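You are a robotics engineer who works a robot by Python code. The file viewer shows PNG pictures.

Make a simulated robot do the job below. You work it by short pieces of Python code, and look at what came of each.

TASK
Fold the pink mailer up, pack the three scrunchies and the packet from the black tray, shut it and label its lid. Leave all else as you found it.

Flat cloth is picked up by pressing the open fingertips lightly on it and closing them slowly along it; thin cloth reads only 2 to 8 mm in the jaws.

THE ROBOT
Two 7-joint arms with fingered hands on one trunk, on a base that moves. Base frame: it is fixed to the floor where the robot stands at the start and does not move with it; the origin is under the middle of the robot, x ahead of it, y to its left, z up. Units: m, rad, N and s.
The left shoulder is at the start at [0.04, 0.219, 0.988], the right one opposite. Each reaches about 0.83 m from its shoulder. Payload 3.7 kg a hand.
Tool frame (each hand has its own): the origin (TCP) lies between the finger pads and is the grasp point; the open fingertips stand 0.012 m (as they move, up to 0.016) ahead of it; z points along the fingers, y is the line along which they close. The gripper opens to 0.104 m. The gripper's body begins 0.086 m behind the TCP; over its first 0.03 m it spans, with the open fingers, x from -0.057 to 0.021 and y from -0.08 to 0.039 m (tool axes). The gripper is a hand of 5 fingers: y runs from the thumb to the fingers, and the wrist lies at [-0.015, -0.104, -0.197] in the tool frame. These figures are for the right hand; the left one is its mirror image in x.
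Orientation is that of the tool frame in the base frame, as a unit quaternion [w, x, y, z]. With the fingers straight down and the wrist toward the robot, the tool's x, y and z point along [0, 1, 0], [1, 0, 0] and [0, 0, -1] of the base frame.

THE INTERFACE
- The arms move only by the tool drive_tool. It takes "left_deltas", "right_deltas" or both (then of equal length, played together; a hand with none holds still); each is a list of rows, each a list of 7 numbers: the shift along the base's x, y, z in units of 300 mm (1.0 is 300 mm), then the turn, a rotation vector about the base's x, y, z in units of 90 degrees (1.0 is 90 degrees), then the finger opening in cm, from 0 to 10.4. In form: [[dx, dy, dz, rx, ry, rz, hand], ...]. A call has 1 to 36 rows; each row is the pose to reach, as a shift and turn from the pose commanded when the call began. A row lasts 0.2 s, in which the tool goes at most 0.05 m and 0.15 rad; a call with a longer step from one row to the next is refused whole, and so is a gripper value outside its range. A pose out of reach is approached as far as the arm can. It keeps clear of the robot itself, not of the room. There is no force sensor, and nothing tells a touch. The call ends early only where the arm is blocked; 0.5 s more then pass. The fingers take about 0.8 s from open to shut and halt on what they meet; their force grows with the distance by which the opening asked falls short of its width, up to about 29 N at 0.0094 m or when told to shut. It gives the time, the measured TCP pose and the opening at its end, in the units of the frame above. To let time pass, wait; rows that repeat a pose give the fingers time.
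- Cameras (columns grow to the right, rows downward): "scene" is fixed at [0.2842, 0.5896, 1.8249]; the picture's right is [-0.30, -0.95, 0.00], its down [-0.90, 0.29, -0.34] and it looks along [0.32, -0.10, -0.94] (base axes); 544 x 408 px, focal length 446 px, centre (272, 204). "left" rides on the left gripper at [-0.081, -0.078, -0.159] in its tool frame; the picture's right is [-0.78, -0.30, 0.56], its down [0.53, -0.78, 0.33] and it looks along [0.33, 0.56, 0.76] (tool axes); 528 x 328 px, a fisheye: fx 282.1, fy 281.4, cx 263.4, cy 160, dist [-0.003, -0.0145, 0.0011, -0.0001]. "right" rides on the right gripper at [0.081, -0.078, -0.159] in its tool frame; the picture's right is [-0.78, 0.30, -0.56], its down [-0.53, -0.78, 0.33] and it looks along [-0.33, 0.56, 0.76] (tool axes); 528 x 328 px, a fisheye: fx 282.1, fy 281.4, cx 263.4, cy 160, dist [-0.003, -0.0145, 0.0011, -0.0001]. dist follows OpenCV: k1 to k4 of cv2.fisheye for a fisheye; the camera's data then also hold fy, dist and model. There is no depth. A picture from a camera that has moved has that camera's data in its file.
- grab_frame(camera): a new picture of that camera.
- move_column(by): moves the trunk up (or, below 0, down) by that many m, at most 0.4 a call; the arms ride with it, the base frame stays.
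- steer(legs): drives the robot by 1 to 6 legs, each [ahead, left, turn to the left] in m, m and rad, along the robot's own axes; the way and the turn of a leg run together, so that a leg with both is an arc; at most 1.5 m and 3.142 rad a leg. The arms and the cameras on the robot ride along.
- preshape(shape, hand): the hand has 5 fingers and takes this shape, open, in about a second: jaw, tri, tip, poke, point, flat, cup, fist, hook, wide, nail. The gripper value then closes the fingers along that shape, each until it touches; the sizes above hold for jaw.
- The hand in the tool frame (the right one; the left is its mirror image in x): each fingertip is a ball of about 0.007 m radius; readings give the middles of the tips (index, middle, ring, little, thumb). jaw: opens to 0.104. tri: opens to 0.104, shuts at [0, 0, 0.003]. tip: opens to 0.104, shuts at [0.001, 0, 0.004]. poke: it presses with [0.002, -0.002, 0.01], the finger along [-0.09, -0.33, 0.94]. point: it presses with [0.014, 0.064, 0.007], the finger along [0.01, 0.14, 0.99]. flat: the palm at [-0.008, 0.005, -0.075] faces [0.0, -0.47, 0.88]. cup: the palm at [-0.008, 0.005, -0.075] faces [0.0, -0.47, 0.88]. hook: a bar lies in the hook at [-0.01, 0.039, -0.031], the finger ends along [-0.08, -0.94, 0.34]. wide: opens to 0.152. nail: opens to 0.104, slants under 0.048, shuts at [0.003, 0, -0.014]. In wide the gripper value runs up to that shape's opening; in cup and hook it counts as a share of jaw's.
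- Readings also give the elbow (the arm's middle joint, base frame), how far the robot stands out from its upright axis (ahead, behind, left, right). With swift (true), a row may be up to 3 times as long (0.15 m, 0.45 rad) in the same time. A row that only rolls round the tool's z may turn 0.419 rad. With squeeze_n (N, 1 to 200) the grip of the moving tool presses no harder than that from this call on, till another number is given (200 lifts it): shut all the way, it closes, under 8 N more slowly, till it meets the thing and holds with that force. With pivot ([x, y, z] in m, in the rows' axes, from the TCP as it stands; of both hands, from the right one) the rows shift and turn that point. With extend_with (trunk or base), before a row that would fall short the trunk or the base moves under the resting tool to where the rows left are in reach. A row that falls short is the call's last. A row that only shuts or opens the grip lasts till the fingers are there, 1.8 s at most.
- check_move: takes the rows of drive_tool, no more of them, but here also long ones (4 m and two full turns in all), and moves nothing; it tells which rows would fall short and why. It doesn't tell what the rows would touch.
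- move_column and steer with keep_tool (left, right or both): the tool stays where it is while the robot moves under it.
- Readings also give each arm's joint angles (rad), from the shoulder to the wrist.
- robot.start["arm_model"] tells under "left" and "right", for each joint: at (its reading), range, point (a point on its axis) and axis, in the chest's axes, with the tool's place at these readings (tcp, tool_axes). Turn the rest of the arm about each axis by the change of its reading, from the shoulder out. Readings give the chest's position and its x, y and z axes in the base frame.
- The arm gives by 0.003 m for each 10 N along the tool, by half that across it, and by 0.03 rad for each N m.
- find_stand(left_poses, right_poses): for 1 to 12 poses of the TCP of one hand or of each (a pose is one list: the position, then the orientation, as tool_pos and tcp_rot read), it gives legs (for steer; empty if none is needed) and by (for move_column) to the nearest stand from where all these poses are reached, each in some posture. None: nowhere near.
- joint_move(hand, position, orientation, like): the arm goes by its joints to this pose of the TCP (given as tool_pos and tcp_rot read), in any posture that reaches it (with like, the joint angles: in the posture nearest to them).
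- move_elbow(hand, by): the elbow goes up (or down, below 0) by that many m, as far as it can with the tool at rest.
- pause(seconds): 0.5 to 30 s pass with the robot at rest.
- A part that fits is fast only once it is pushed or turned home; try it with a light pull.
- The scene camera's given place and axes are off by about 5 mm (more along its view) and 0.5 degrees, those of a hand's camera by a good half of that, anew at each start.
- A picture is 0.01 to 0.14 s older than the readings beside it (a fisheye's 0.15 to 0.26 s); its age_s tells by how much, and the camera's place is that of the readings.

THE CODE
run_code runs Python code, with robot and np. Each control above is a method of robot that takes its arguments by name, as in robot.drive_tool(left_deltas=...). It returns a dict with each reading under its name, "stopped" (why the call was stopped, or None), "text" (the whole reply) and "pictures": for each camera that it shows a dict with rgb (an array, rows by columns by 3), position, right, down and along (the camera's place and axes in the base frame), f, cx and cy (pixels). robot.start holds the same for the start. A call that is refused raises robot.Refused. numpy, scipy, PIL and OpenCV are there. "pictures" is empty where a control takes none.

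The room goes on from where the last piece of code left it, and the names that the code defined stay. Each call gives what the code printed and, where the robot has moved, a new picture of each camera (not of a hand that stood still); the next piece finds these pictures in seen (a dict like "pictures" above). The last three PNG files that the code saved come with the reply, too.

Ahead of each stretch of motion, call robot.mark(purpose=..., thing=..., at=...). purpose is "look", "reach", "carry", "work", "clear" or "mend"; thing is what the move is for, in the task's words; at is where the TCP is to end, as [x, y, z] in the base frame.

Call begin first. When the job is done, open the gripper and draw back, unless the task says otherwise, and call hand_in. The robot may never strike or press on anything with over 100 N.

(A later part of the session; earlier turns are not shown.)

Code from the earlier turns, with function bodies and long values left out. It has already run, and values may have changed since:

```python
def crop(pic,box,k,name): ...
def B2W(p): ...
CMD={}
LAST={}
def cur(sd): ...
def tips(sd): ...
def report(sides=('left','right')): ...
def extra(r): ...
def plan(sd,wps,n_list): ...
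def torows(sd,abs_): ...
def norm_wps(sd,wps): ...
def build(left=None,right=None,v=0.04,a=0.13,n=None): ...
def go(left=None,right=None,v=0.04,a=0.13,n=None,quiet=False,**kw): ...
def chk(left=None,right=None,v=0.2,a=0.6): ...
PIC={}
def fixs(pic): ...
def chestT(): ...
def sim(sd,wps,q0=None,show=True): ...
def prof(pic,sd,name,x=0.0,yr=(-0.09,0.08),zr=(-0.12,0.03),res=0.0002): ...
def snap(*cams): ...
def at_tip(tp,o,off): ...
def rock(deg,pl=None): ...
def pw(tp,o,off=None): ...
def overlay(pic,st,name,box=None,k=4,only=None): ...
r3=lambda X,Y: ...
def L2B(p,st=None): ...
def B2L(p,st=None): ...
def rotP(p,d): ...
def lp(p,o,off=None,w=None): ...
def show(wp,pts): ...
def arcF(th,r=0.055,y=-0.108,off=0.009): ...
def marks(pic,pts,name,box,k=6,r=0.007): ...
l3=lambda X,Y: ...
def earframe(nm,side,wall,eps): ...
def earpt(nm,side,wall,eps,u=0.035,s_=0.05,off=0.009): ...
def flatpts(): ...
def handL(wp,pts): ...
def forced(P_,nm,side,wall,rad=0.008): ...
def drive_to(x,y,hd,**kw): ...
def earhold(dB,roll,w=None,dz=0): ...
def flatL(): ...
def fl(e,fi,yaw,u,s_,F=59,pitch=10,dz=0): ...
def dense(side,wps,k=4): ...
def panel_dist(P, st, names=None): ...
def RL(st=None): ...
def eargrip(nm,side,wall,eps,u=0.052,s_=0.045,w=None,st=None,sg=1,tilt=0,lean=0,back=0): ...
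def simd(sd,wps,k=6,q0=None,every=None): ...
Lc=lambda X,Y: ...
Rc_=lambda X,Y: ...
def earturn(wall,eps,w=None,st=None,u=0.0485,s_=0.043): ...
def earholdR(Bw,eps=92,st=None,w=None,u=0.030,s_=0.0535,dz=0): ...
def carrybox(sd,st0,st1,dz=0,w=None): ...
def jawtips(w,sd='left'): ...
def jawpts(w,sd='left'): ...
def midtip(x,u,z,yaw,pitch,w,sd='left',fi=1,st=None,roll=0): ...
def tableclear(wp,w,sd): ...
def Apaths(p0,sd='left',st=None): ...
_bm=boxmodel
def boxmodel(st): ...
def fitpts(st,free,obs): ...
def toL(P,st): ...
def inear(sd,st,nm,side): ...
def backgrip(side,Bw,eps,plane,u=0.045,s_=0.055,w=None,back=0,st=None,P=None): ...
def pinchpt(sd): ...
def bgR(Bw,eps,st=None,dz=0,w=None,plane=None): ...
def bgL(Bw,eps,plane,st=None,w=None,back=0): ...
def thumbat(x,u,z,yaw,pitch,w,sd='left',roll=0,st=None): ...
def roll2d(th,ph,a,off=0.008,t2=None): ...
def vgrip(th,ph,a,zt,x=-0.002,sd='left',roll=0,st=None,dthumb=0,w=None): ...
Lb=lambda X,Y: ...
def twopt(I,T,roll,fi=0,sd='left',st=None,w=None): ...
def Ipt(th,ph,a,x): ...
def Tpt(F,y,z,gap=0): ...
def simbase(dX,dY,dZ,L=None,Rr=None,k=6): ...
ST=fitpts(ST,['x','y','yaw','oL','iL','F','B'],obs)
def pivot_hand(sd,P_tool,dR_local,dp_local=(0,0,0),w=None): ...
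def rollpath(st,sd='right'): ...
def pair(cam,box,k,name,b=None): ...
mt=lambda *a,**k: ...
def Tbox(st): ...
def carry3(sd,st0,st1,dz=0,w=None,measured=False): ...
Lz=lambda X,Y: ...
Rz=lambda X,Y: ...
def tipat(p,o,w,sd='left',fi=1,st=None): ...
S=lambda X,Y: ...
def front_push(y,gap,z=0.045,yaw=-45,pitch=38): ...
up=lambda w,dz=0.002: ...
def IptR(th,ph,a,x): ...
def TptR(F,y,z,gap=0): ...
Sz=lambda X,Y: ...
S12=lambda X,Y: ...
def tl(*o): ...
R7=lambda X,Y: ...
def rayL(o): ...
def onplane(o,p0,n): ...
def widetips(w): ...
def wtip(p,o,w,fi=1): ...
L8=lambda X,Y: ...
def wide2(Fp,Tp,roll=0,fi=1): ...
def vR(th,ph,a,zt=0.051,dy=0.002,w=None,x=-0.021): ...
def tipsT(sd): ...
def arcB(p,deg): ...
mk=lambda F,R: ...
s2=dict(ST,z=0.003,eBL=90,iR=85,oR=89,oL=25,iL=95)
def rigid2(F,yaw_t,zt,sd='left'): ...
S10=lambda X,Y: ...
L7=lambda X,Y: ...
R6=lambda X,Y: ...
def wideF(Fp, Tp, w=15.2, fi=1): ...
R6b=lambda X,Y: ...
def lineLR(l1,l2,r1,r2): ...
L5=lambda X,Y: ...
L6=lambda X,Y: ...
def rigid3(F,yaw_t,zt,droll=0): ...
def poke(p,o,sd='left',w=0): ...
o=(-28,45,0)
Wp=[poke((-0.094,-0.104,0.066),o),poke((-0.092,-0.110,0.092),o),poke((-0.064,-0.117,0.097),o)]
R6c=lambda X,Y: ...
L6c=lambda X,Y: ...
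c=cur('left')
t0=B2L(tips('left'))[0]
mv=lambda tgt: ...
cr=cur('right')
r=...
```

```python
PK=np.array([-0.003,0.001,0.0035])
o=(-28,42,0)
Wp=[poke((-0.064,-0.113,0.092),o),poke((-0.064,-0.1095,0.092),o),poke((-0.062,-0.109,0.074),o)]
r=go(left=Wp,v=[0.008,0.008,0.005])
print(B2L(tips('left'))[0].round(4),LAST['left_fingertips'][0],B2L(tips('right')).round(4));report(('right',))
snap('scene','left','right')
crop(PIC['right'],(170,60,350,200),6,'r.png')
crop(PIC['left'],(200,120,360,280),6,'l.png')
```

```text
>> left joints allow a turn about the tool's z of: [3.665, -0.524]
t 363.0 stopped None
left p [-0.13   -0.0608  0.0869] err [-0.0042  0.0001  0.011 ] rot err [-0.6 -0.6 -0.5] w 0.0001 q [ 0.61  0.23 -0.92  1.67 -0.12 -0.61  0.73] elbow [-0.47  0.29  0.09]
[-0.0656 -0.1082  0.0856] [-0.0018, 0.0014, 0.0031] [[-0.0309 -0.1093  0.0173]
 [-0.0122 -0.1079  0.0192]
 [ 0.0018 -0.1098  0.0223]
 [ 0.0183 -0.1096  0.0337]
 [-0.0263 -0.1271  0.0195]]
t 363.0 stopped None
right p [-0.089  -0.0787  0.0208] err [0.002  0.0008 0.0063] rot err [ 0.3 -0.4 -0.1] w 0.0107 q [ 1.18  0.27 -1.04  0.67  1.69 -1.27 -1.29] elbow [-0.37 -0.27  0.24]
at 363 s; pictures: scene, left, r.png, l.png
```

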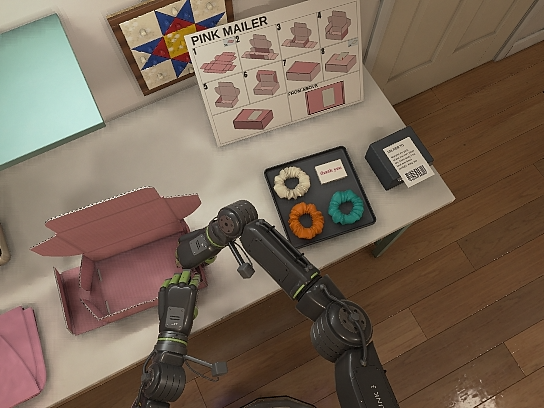

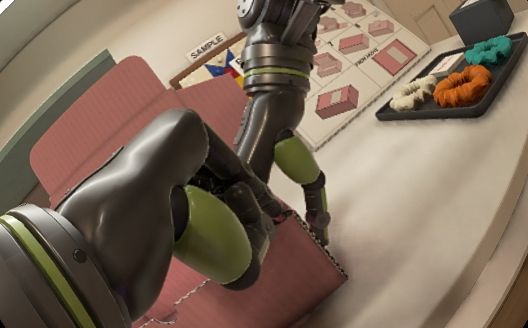

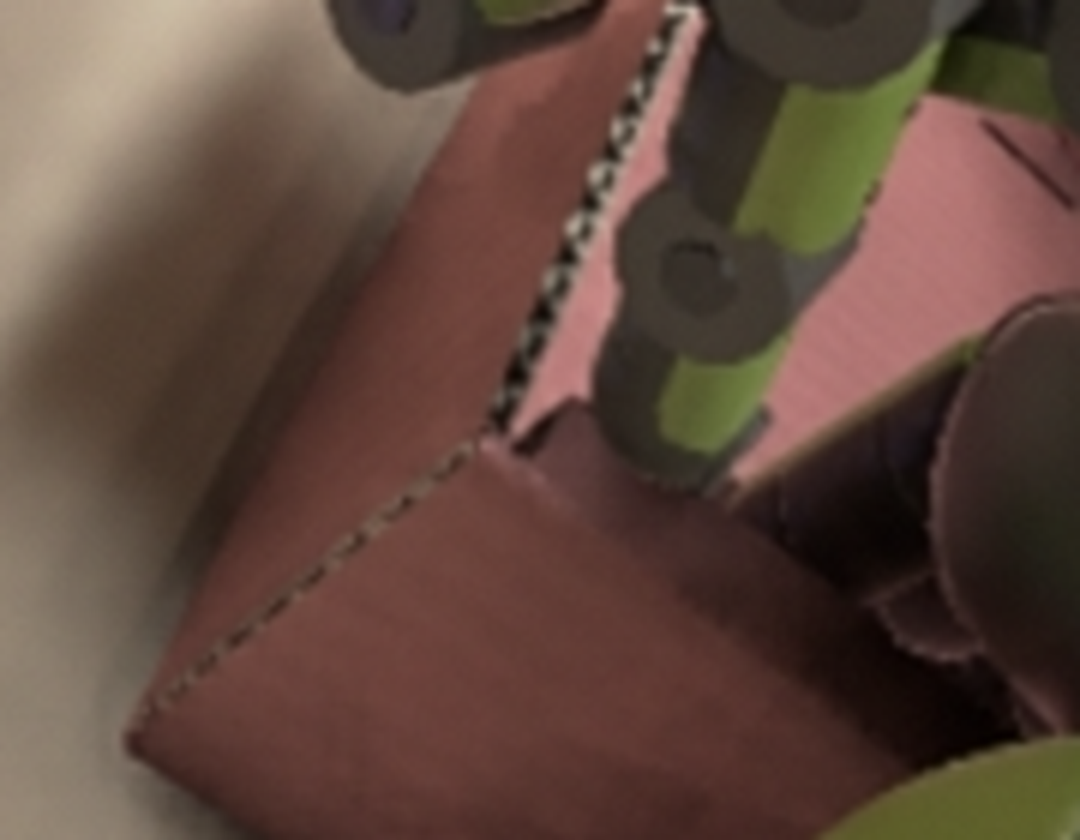

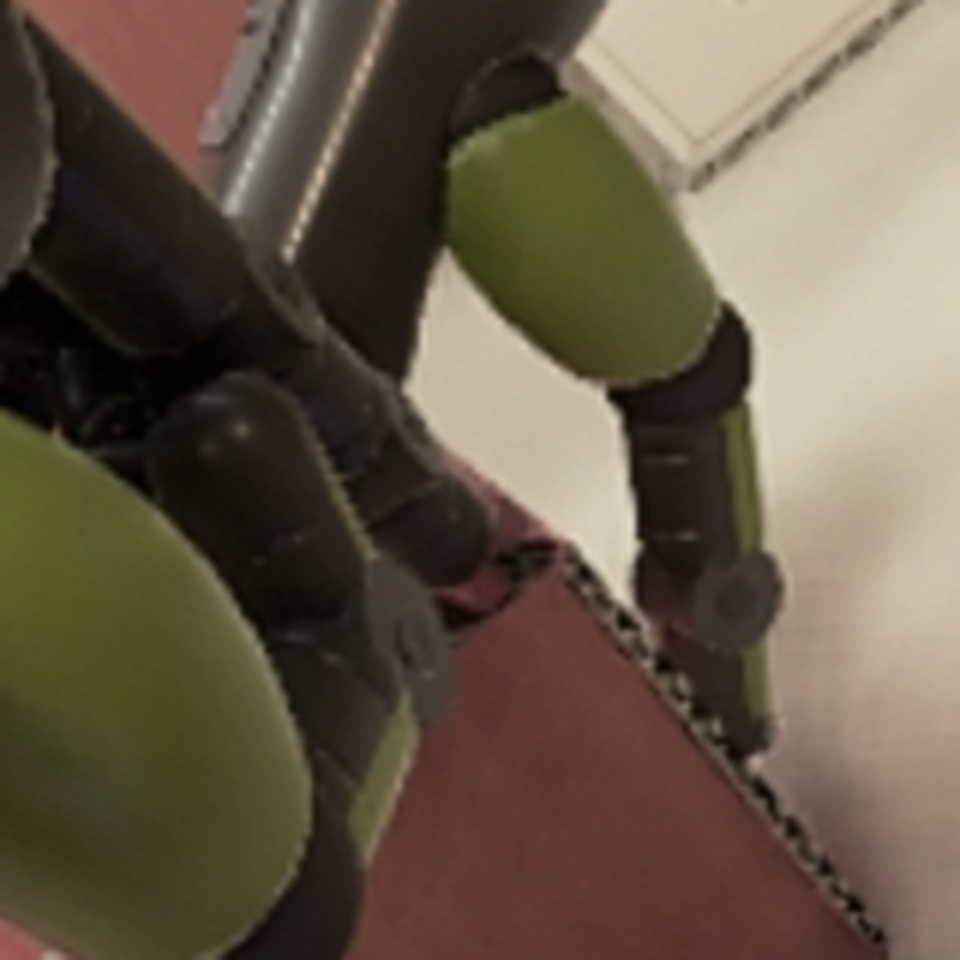

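```python
before=dict(PIC)
r=go(right=[cur('right')],n=[3],squeeze_n=13)
print(B2L(tips('left'))[0].round(4),LAST['left_fingertips'][0],B2L(tips('right')).round(4));report(('left',))
snap('scene','left','right')
crop(PIC['right'],(170,60,350,200),6,'r.png')
crop(PIC['left'],(200,120,360,280),6,'l.png')
crop(PIC['scene'],(20,170,320,388),4,'s.png')
```

```text
>> right joints allow a turn about the tool's z of: [1.571, -0.175]
t 364.1 stopped None
right p [-0.089  -0.0777  0.02  ] err [0.002  0.0018 0.0055] rot err [ 0.3 -0.4 -0.1] w 0.0124 q [ 1.18  0.26 -1.04  0.67  1.68 -1.27 -1.29] elbow [-0.37 -0.27  0.24]
[-0.0657 -0.1081  0.086 ] [-0.0019, 0.0013, 0.0025] [[-0.031  -0.1097  0.0172]
 [-0.0139 -0.1066  0.0191]
 [ 0.0017 -0.1088  0.0215]
 [ 0.0182 -0.1086  0.0329]
 [-0.0265 -0.1276  0.0175]]
t 364.1 stopped None
left p [-0.1296 -0.0609  0.0869] err [-0.0038  0.      0.011 ] rot err [-0.6 -0.6 -0.4] w 0.0001 q [ 0.61  0.23 -0.92  1.67 -0.12 -0.61  0.73] elbow [-0.47  0.29  0.09]
at 364 s; pictures: scene, r.png, l.png, s.png
```

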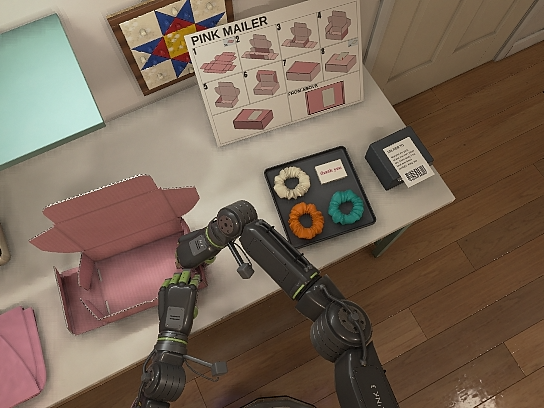

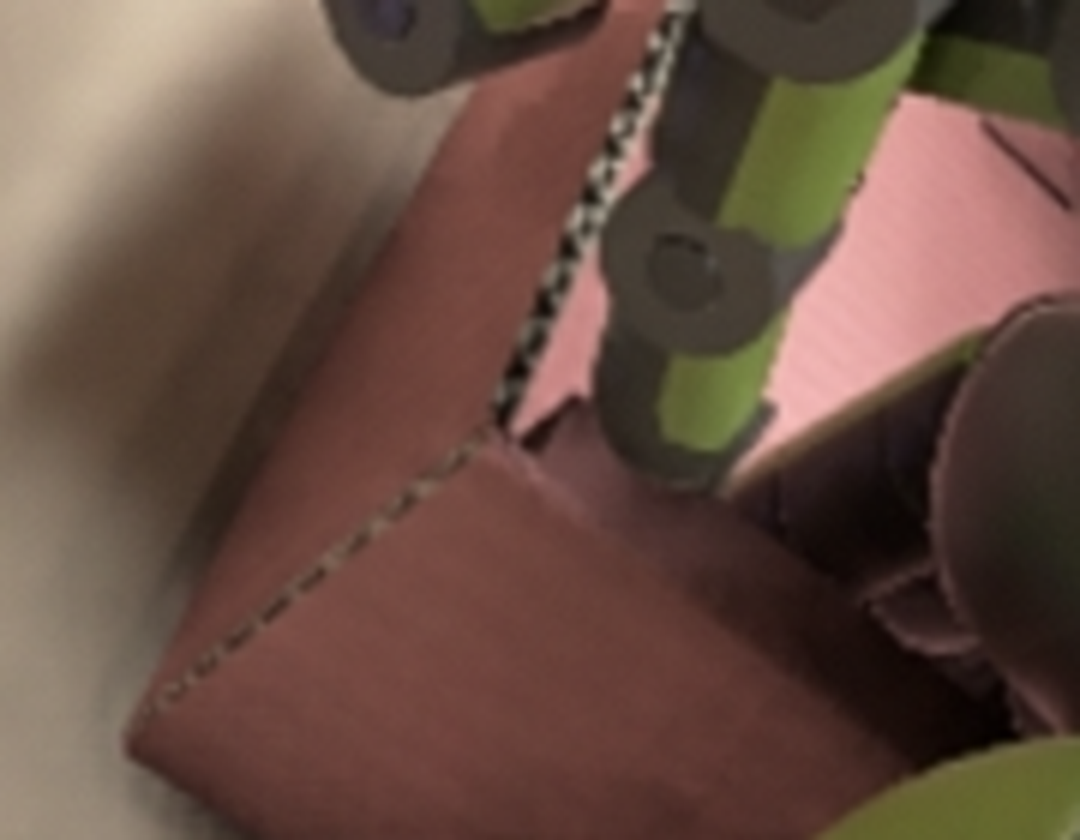

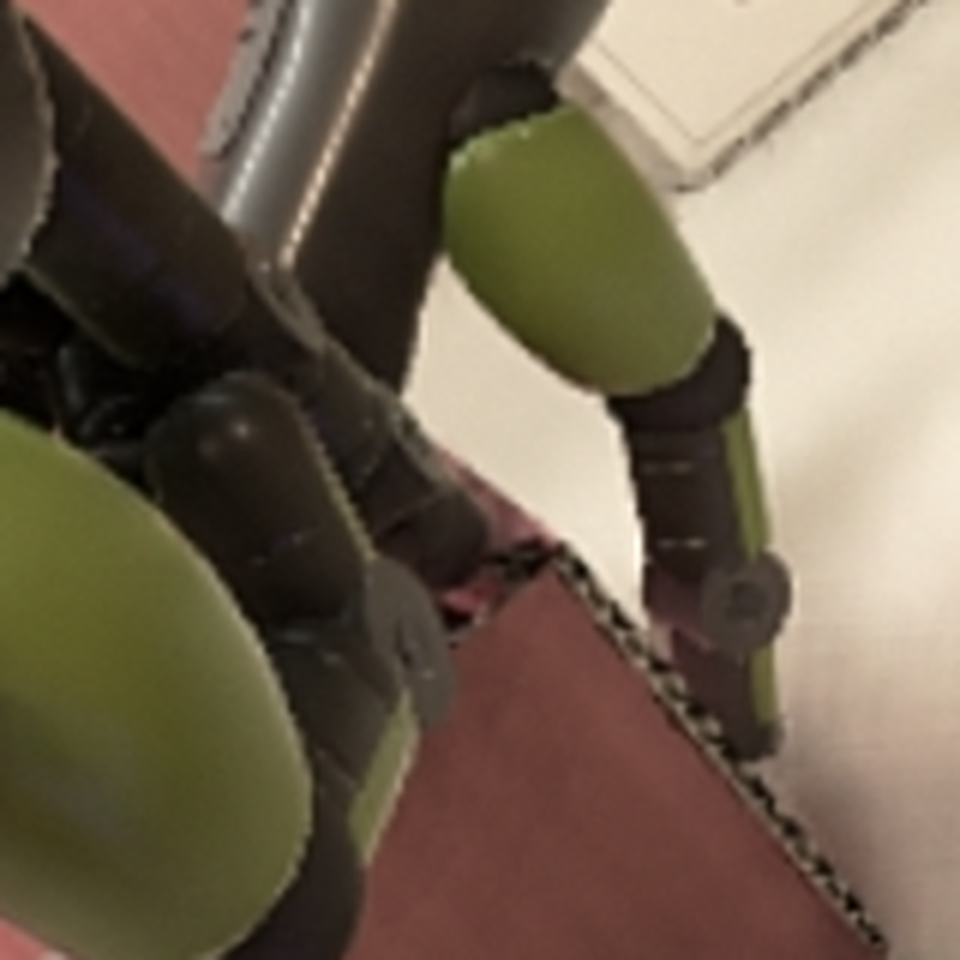

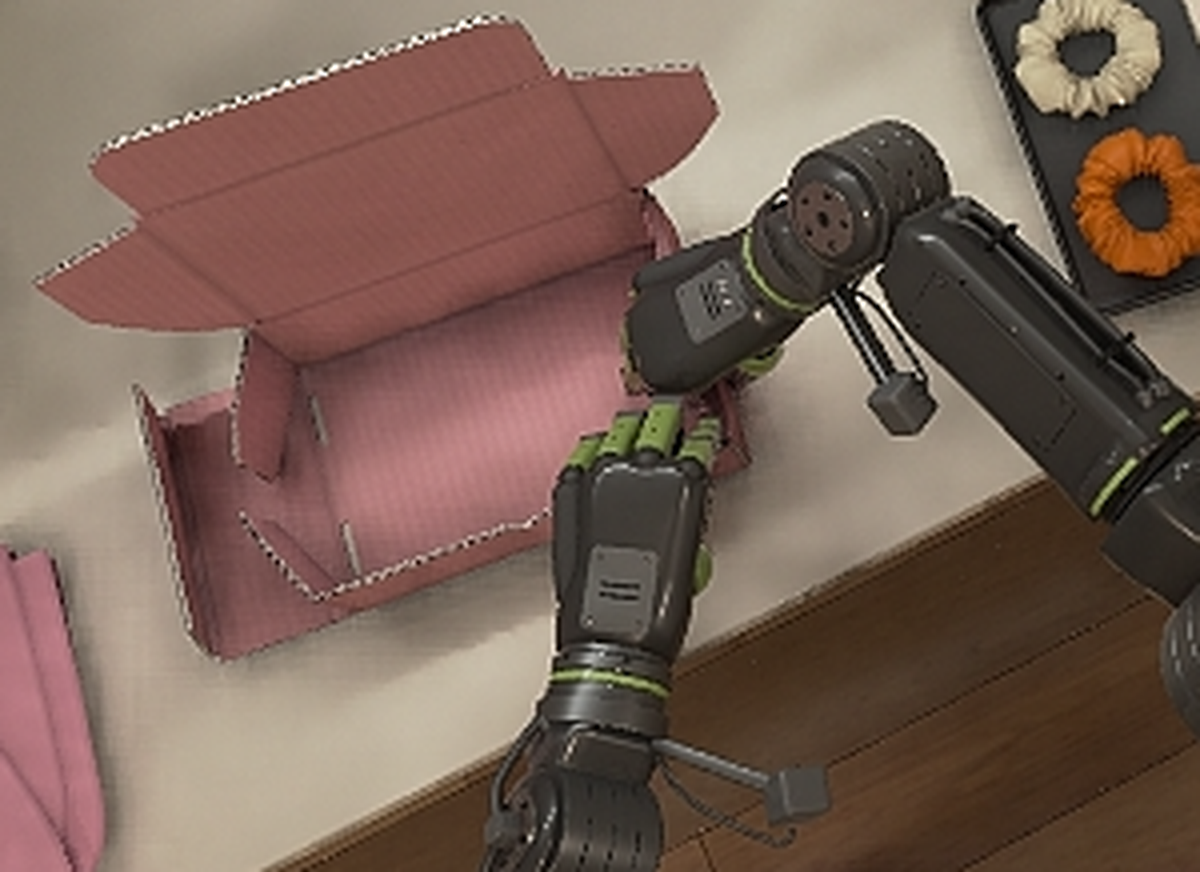

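```python
c=cur('left');cr=cur('right')
up=(c[0]+RL()@[-0.003,-0.001,0.0135],c[1],0)
print(B2L(cr[0]))
ro=(L2B([-0.028,-0.1135,0.0215]),cr[1],0)
ro2=(L2B([-0.028,-0.112,0.0215]),cr[1],1.4)
robot.mark(purpose='mend',thing='right inner wall of the pink mailer: bring its tabs over their slots',at=list(map(float,B2W(ro2[0]))))
r=go(left=[up,up,up],right=[(cr[0]+np.array([0,0,0.006]),cr[1],0),ro2,ro2],v=0.007,n=[2,2,1],squeeze_n=6)
print(B2L(tips('left'))[0].round(4),LAST['left_fingertips'][0],B2L(tips('right')).round(4))
snap('scene','left','right')
crop(PIC['right'],(170,60,350,200),6,'r.png')
crop(PIC['left'],(200,120,360,280),6,'l.png')
crop(PIC['scene'],(20,170,320,388),4,'s.png')
```

```text
[-0.0274 -0.121   0.0145]
>> left joints allow a turn about the tool's z of: [3.491, -0.524]
>> right joints allow a turn about the tool's z of: [1.396, -0.175]
t 365.7 stopped None
left p [-0.1293 -0.0626  0.0912] err [-0.0005 -0.001   0.0018] rot err [ 0.  -0.1 -0.2] w 0.0001 q [ 0.62  0.23 -0.92  1.68 -0.09 -0.65  0.72] elbow [-0.47  0.29  0.1 ]
right p [-0.0904 -0.0684  0.0195] err [ 0.0007  0.0021 -0.002 ] rot err [-0.   0.1  0. ] w 0.0136 q [ 1.18  0.26 -1.04  0.7   1.67 -1.26 -1.25] elbow [-0.37 -0.27  0.23]
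[-0.0654 -0.1098  0.0902] [-0.0019, 0.0013, 0.0025] [[-0.0328 -0.0981  0.017 ]
 [-0.0154 -0.0979  0.0174]
 [-0.0003 -0.0995  0.0207]
 [ 0.0148 -0.0983  0.0321]
 [-0.0278 -0.1231  0.0159]]
at 366 s; pictures: scene, right, left, r.png, l.png, s.png
```

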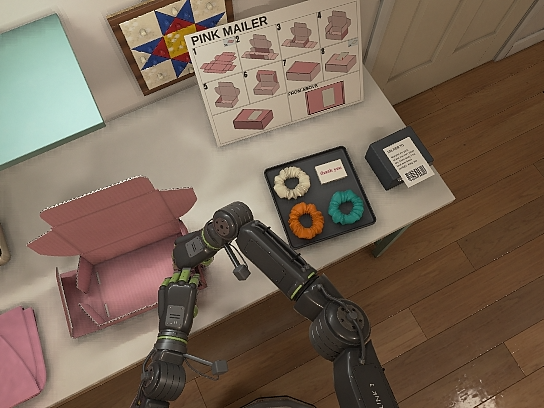

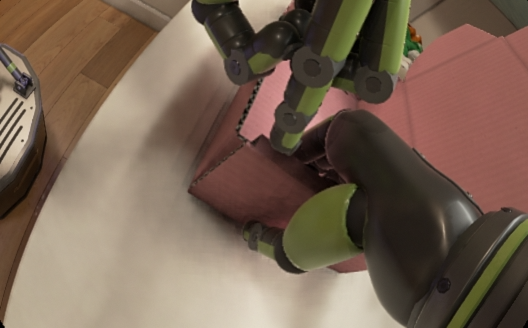

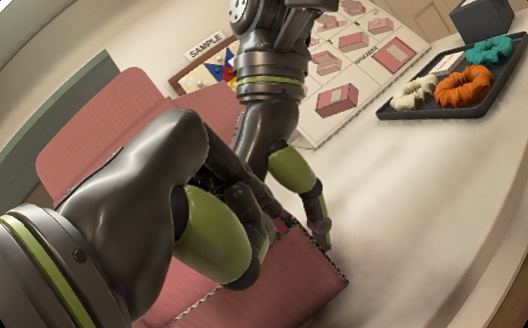

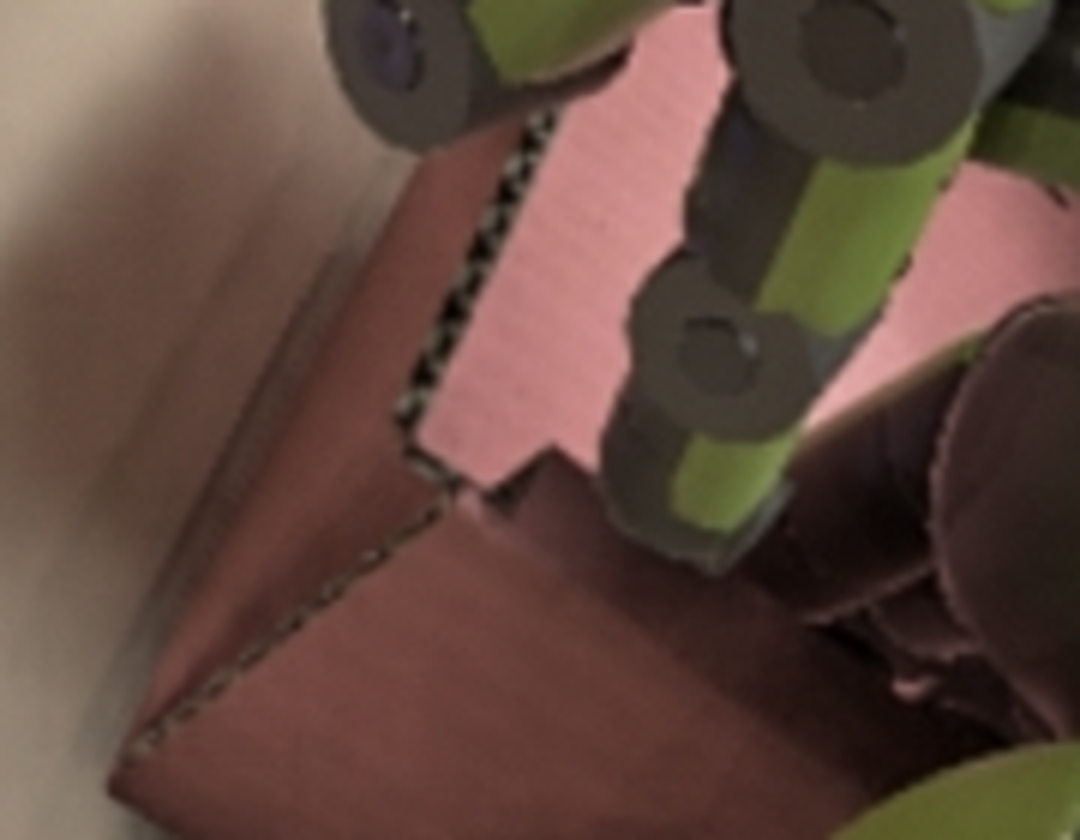

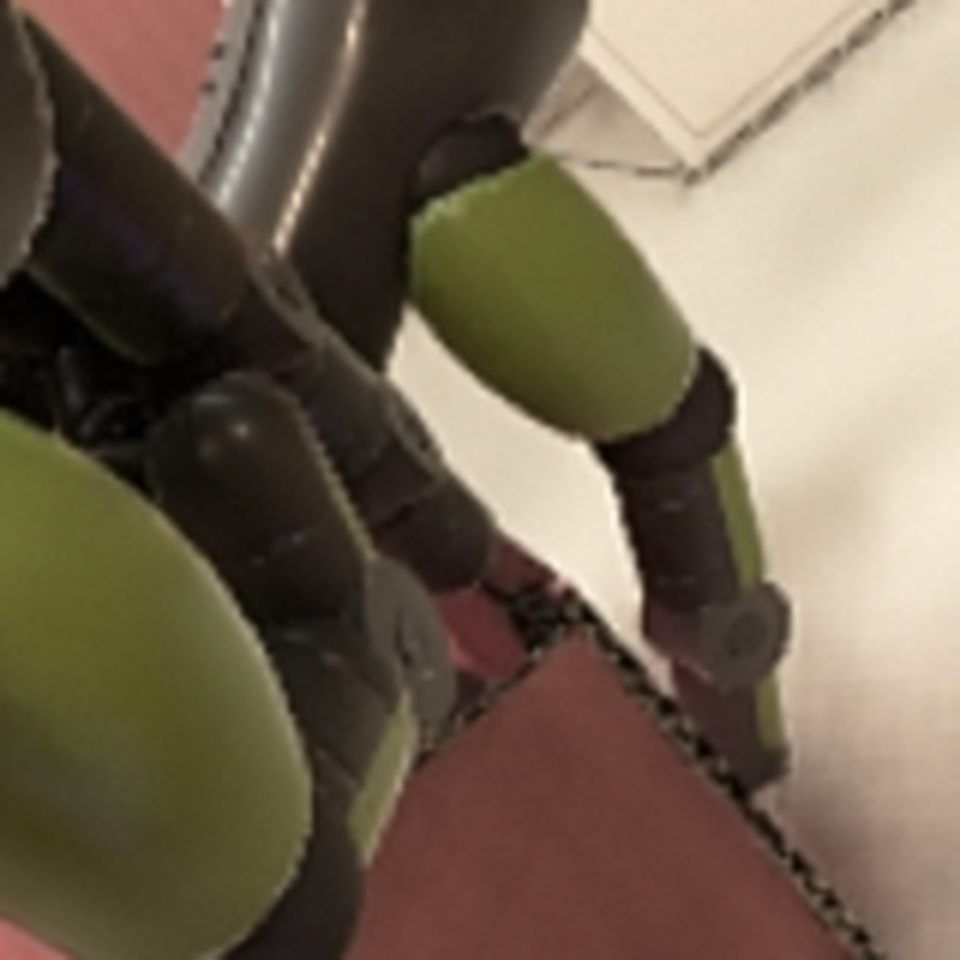

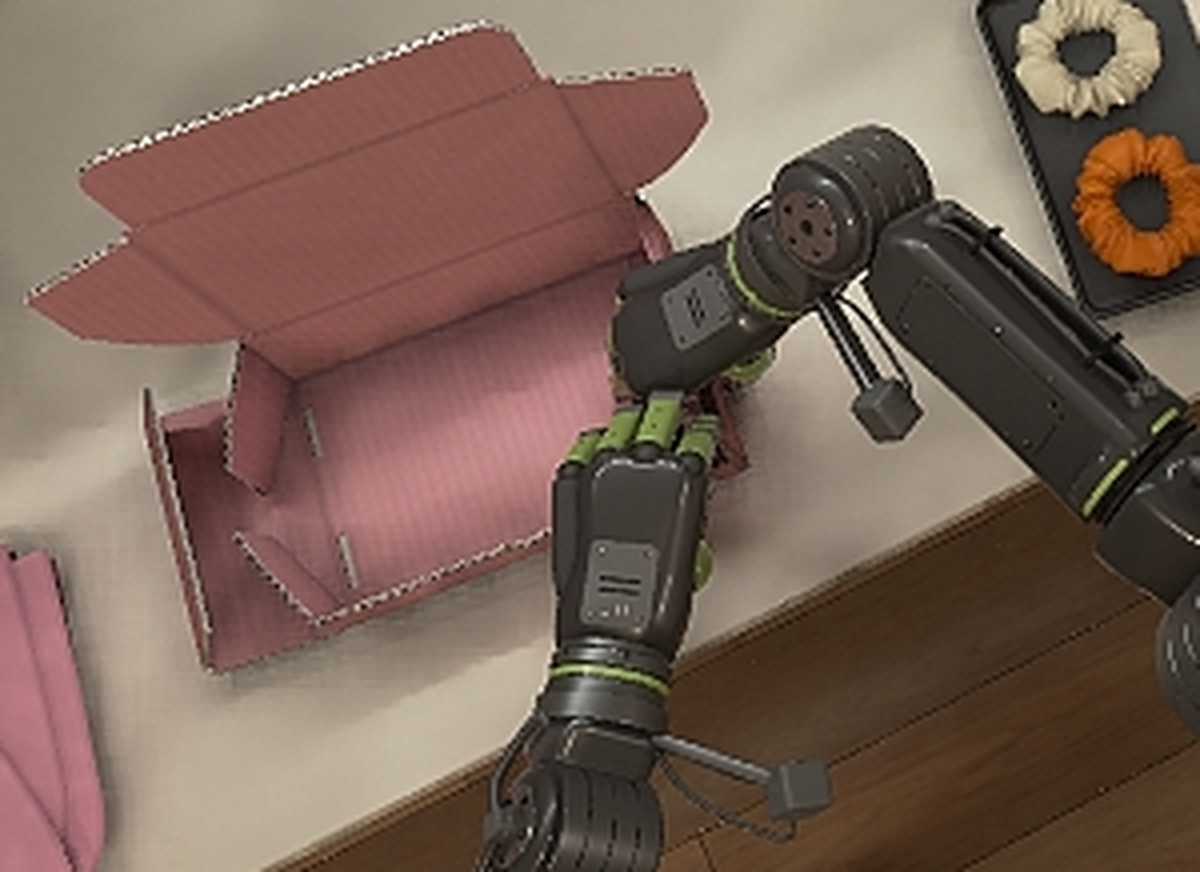

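```python
print('tip',tl(R6c(690,482),L6c(445,545)),B2L(tips('left'))[0].round(4))
print('inner',tl(R6c(553,447),L6c(512,607)),'outer',tl(R6c(497,512),L6c(568,592)))
print('base',tl(R6c(108,790),(PIC['left'],348,283)))
```

```text
tip (array([-0.0629, -0.1098,  0.0872]), array([0.0009, 0.0009])) [-0.0654 -0.1098  0.0902]
inner (array([-0.0724, -0.1099,  0.0806]), array([0.0018, 0.0018])) outer (array([-0.0736, -0.1159,  0.0777]), array([0.0016, 0.0016]))
base (array([-0.0759, -0.1162,  0.0025]), array([0.0003, 0.0003]))
at 366 s; pictures: none, as the robot has not moved
```

```python
c=cur('left');cr=cur('right')
dn=(c[0]+RL()@[0.002,0.0,-0.006],c[1],0)
r=go(left=[dn],n=[3])
z0=B2L(tips('left'))[0];print(z0.round(4))
rc=(L2B([-0.028,-0.1165,0.020]),cr[1],0)
robot.mark(purpose='work',thing='right inner wall of the pink mailer: tabs into their slots',at=list(map(float,B2W(rc[0]))))
r=go(right=[(None,None,0),rc,rc],n=[1,4,2],squeeze_n=7.5)
print(B2L(tips('left'))[0].round(4),B2L(tips('right'))[[0,1,4]].round(4).tolist())
r=go(right=[rc],n=[3],squeeze_n=16)
print(B2L(tips('left'))[0].round(4),B2L(tips('right'))[[0,1,4]].round(4).tolist());report(('left',))
snap('scene','left','right')
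crop(PIC['right'],(170,60,350,200),6,'r.png')
crop(PIC['left'],(200,120,360,280),6,'l.png')
crop(PIC['scene'],(20,170,320,388),4,'s.png')
```

```text
>> left joints allow a turn about the tool's z of: [3.491, -0.524]
t 366.8 stopped None
left p [-0.1273 -0.0625  0.0877] err [-0.0005 -0.0007  0.0043] rot err [-0.4 -0.3 -0.2] w 0.0001 q [ 0.62  0.23 -0.92  1.67 -0.1  -0.62  0.72] elbow [-0.47  0.29  0.1 ]
[-0.0622 -0.1104  0.0863]
>> right joints allow a turn about the tool's z of: [1.571, -0.175]
t 368.7 stopped None
right p [-0.0923 -0.072   0.0176] err [-0.0009  0.0029 -0.0024] rot err [ 0.3 -0.   0. ] w 0.0107 q [ 1.18  0.27 -1.04  0.7   1.67 -1.27 -1.26] elbow [-0.37 -0.27  0.23]
[-0.0639 -0.1077  0.0858] [[-0.0348, -0.1015, 0.0142], [-0.0171, -0.1017, 0.0156], [-0.0294, -0.1227, 0.0151]]
>> right joints allow a turn about the tool's z of: [1.571, -0.175]
t 369.5 stopped None
right p [-0.091  -0.0727  0.019 ] err [ 0.0004  0.0022 -0.001 ] rot err [0.2 0.1 0.3] w 0.0085 q [ 1.18  0.27 -1.04  0.7   1.67 -1.27 -1.26] elbow [-0.37 -0.27  0.23]
[-0.0633 -0.1088  0.0863] [[-0.0325, -0.1034, 0.016], [-0.017, -0.1032, 0.0167], [-0.0283, -0.1225, 0.0168]]
t 369.5 stopped None
left p [-0.1275 -0.061   0.0876] err [-0.0006  0.0008  0.0042] rot err [-0.3 -0.3 -0.1] w 0.0001 q [ 0.62  0.23 -0.92  1.67 -0.1  -0.62  0.72] elbow [-0.47  0.3   0.09]
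at 370 s; pictures: scene, right, r.png, l.png, s.png
```

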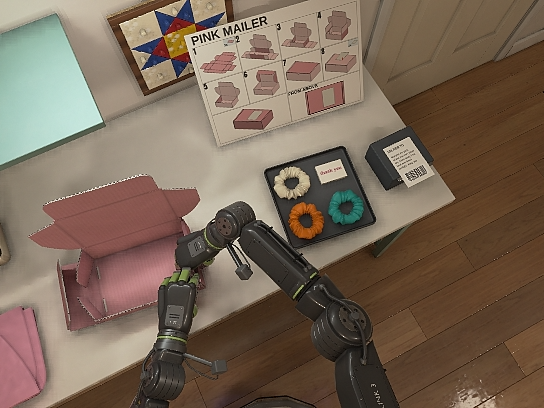

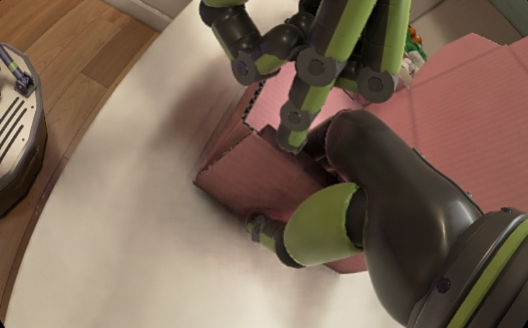

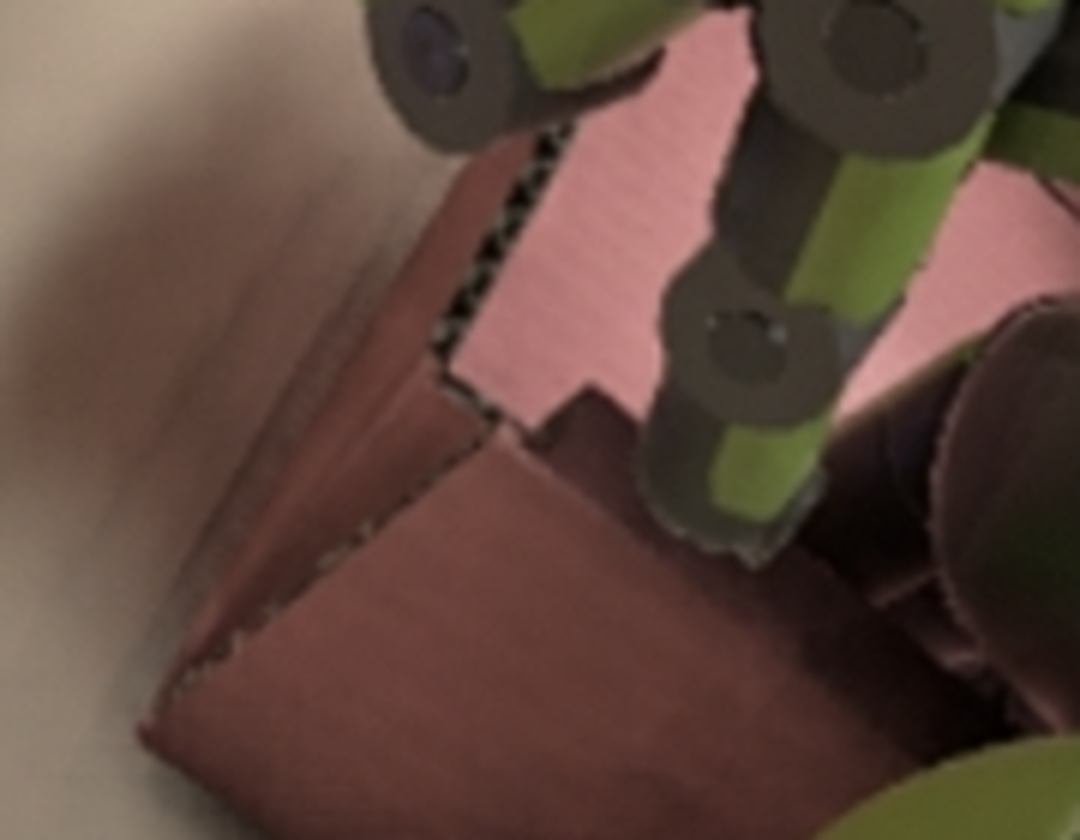

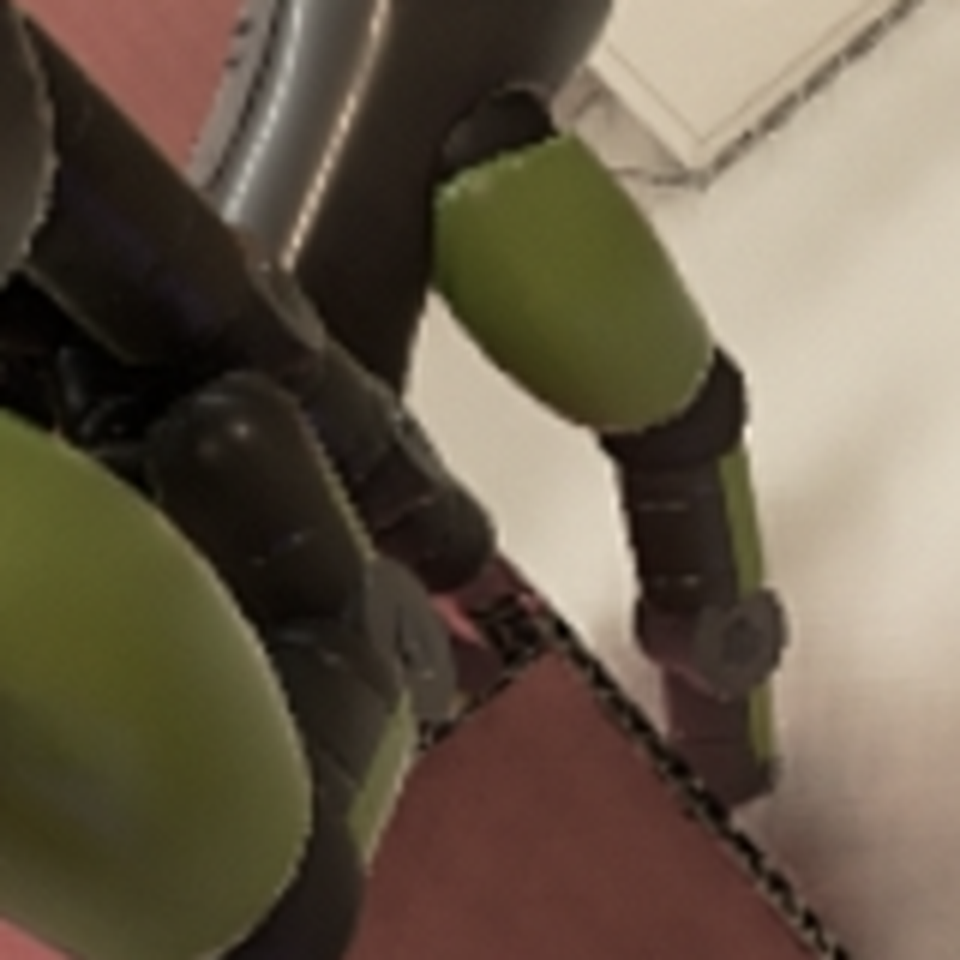

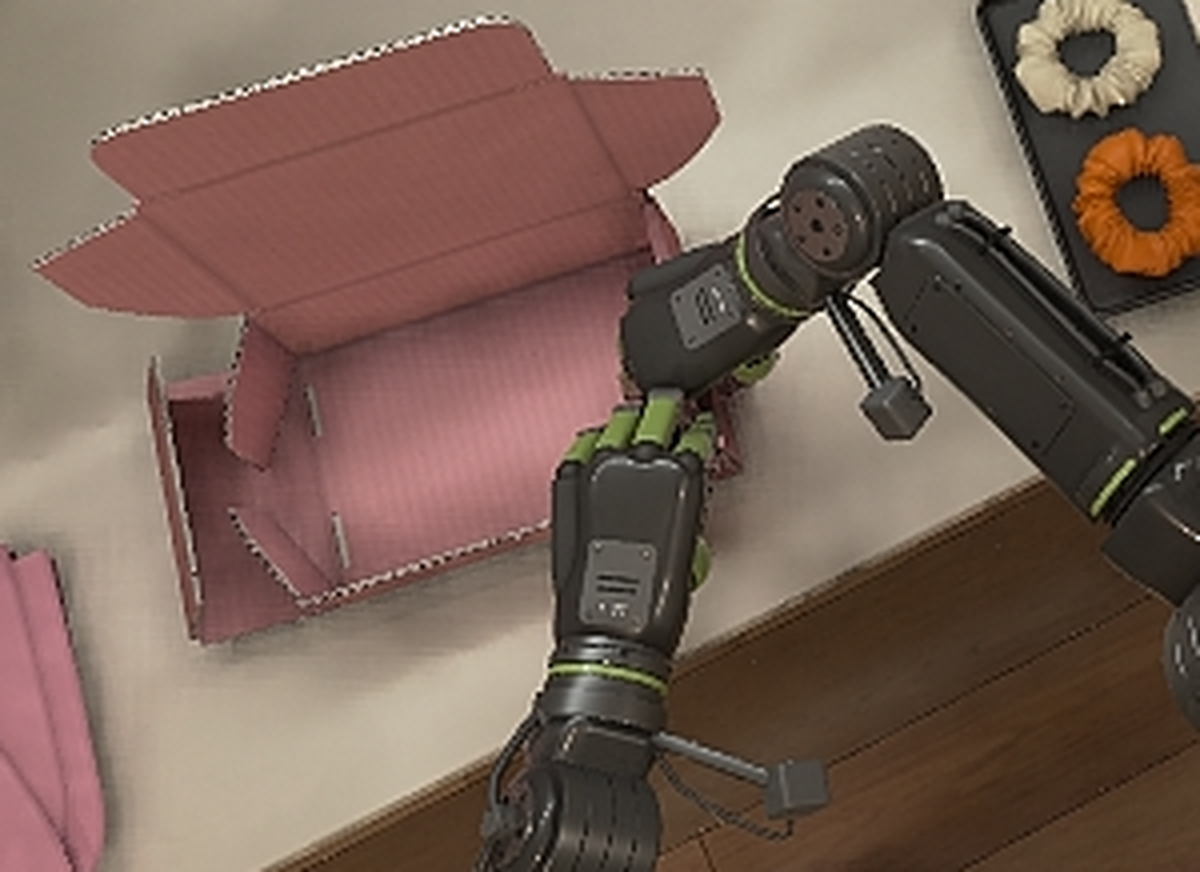

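```python
import linecache, inspect
snap('scene','left','right')
print(ST); print(s2); print(CMD)
```

```text
{'x': -0.0552, 'y': 0.0393, 'yaw': -4.0417, 'B': 88.0199, 'lid': 1.4, 'dR': 0, 'F': 84.6662, 'eFR': 90, 'eBR': 90, 'eBL': 90, 'eFL': 92, 'oL': 8, 'iL': 98, 'rx': 0, 'z': 0, 'ry': 0, 'oR': 90.2886, 'iR': 180}
{'x': -0.0552, 'y': 0.0393, 'yaw': -4.0417, 'B': 82.4, 'lid': 1.4, 'dR': 0, 'F': 80.2212, 'eFR': 90, 'eBR': 90, 'eBL': 90, 'eFL': 92, 'oL': 25, 'iL': 95, 'rx': 0, 'z': 0.003, 'ry': 0, 'oR': 90, 'iR': 180}
{'left': [array([0.5073, 0.6992, 0.8424]), array([[ 0.3898,  0.6844,  0.6162],
       [ 0.9209, -0.2897, -0.2608],
       [ 0.    ,  0.6691, -0.7431]]), 0.0], 'right': [array([0.5444, 0.6919, 0.779 ]), array([[-0.9979, -0.0651, -0.0034],
       [-0.0652,  0.9965,  0.0522],
       [ 0.    ,  0.0523, -0.9986]]), 0.0]}
at 370 s; pictures: none, as the robot has not moved
```

```python
crop(PIC['scene'],(20,170,320,388),4,'a.png')
crop(PIC['left'],(0,0,528,328),2,'b.png')
crop(PIC['right'],(0,0,528,328),2,'c.png')
report()
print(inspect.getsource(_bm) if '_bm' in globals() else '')
```

```text
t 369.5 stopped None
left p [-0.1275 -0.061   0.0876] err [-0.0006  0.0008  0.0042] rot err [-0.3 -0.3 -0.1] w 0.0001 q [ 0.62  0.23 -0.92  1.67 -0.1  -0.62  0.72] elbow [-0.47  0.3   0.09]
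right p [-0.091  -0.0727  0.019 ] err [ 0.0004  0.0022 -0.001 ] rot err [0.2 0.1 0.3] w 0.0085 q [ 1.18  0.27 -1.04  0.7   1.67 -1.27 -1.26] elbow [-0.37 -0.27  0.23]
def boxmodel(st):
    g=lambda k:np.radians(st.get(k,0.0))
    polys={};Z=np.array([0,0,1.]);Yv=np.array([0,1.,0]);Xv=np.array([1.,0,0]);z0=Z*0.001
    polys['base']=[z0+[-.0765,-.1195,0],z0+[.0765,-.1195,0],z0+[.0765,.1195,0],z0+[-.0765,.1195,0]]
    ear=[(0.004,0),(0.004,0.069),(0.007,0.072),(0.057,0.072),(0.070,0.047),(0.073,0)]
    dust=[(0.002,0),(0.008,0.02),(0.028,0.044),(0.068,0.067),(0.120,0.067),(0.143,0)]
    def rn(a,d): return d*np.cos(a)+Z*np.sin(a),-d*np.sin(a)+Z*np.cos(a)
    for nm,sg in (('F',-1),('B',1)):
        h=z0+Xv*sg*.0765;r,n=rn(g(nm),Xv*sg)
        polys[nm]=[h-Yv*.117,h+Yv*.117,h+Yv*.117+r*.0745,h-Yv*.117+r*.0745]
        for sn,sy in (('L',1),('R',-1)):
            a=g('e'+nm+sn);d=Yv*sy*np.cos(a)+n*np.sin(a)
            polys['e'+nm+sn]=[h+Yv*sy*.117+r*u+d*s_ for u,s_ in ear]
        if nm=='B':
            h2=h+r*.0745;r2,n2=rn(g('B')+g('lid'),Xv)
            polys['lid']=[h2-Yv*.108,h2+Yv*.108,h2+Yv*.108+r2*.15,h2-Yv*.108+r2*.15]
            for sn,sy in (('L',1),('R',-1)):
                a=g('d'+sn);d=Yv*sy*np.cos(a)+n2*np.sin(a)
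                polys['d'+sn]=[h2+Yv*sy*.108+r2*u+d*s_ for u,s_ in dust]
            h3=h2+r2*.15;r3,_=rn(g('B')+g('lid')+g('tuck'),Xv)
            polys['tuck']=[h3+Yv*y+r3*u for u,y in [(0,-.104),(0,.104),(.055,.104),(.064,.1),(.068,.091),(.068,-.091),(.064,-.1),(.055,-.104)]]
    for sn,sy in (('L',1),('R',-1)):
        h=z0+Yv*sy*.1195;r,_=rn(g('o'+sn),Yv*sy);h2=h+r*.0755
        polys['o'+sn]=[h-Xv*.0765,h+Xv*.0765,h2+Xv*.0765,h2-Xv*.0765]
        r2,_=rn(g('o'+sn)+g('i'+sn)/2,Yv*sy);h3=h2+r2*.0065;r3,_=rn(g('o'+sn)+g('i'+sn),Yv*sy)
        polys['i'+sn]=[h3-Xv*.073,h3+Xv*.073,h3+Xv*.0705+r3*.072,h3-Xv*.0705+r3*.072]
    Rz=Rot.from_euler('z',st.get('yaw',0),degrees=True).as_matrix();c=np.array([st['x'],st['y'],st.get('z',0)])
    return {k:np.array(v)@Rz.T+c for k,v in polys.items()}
at 370 s; pictures: a.png, b.png, c.png
```

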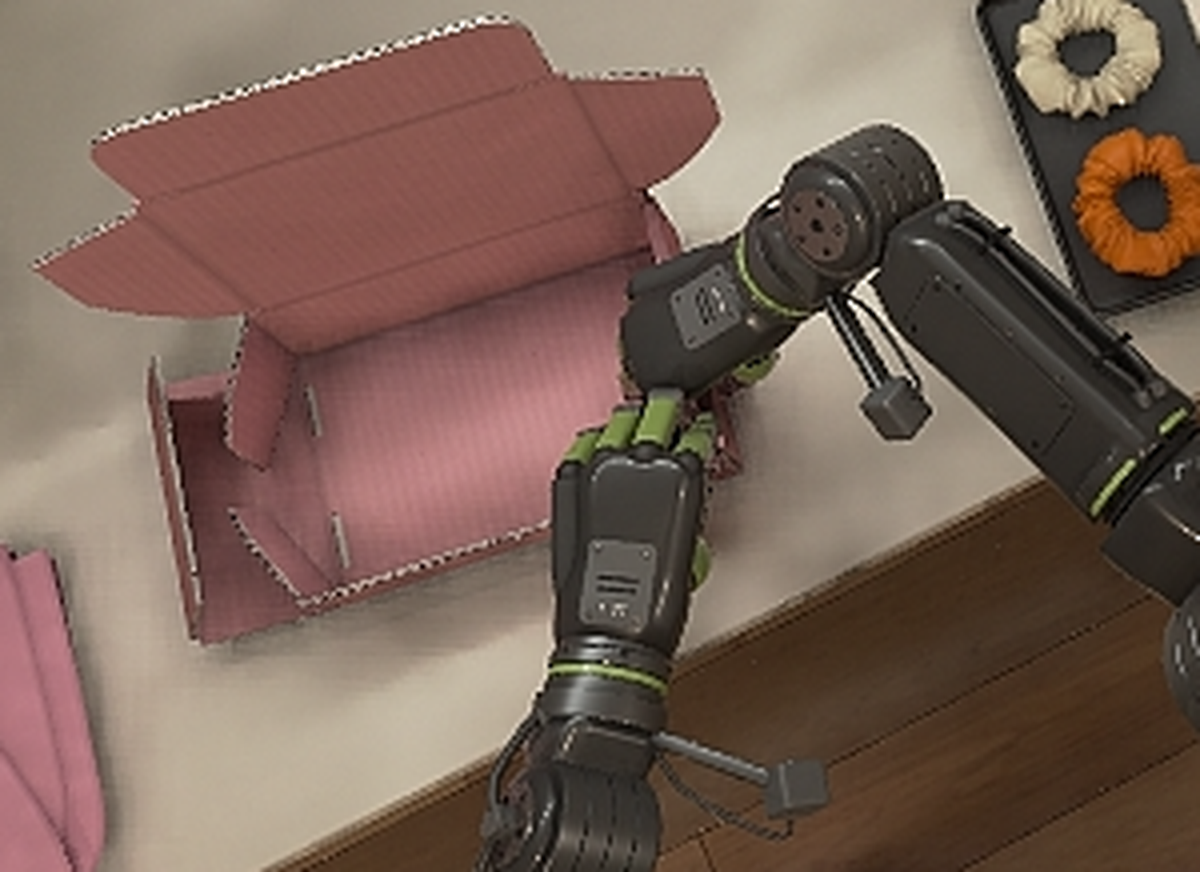

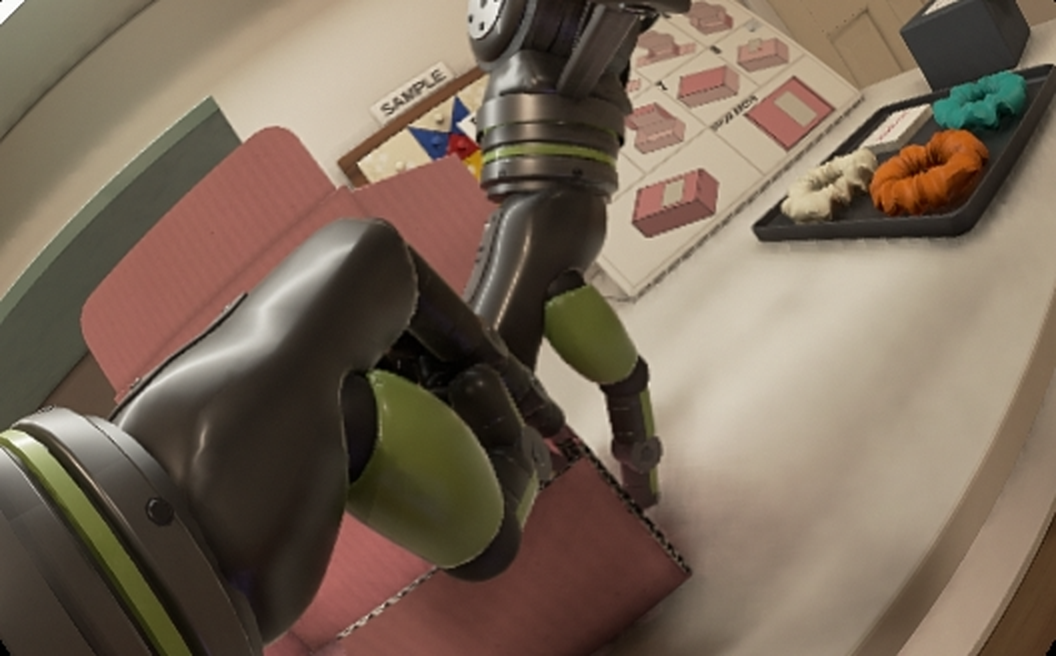

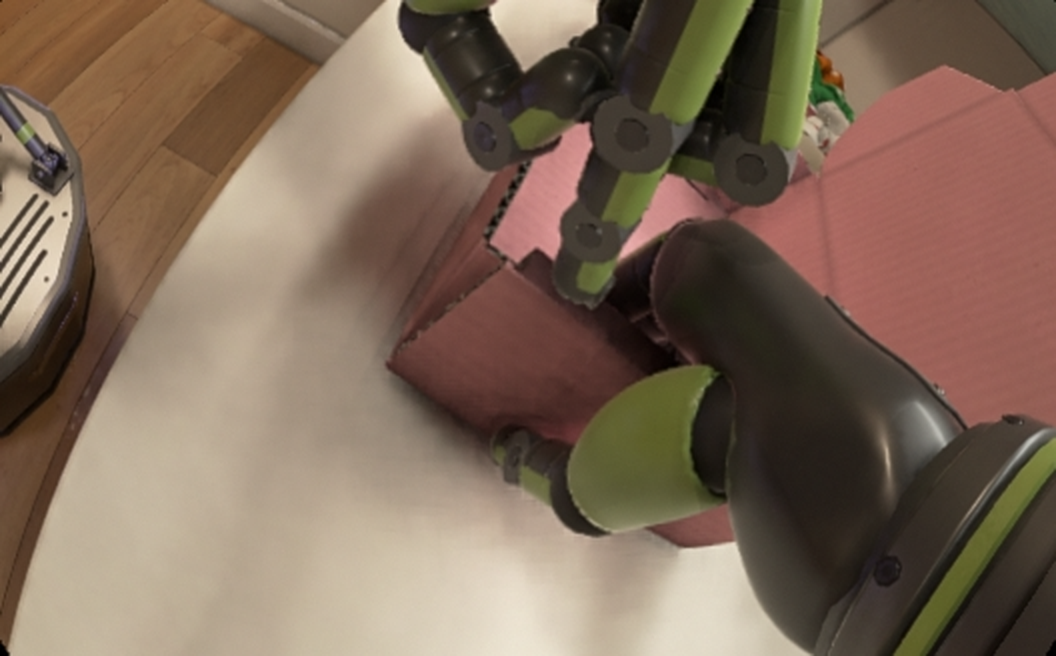

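```python
obs=[S(137,205)+('lid',2),S(557,75)+('lid',3),S(248,316)+('B',2),S(743,470)+('base',0),S(300,355)+('base',2),S(302,605)+('F',2),Rc_(388,365)+('base',0),Lc(690,573)+('base',0)]
st=dict(s2)
s3=fitpts(st,['x','y','yaw','B','F','lid'],obs)
overlay(PIC['scene'],s3,'a.png',(20,170,320,388),4)
overlay(PIC['right'],s3,'b.png',(170,60,350,200),6)
overlay(PIC['left'],s3,'c.png',(220,160,380,320),6)
print(tips('right'),tips('left'))
```

```text
{'x': -0.0474, 'y': 0.0412, 'yaw': -8.0436, 'B': 83.442, 'F': 84.8784, 'lid': 0.0462} res [ 0.2  0.   1.6 -0.4  0.2 -0.   0.6  0.6 -0.8  1.2  1.  -0.2 -0.3  0.1 -2.4 -0.3]
[[-0.0949 -0.0616  0.016 ]
 [-0.0794 -0.0625  0.0167]
 [-0.0625 -0.0646  0.019 ]
 [-0.0479 -0.0678  0.0315]
 [-0.0921 -0.0809  0.0168]] [[-0.126  -0.0648  0.0863]
 [-0.1521 -0.0358  0.1195]
 [-0.1497 -0.017   0.1235]
 [-0.1474 -0.0039  0.1265]
 [-0.1553 -0.0507  0.1155]]
at 370 s; pictures: a.png, b.png, c.png
```

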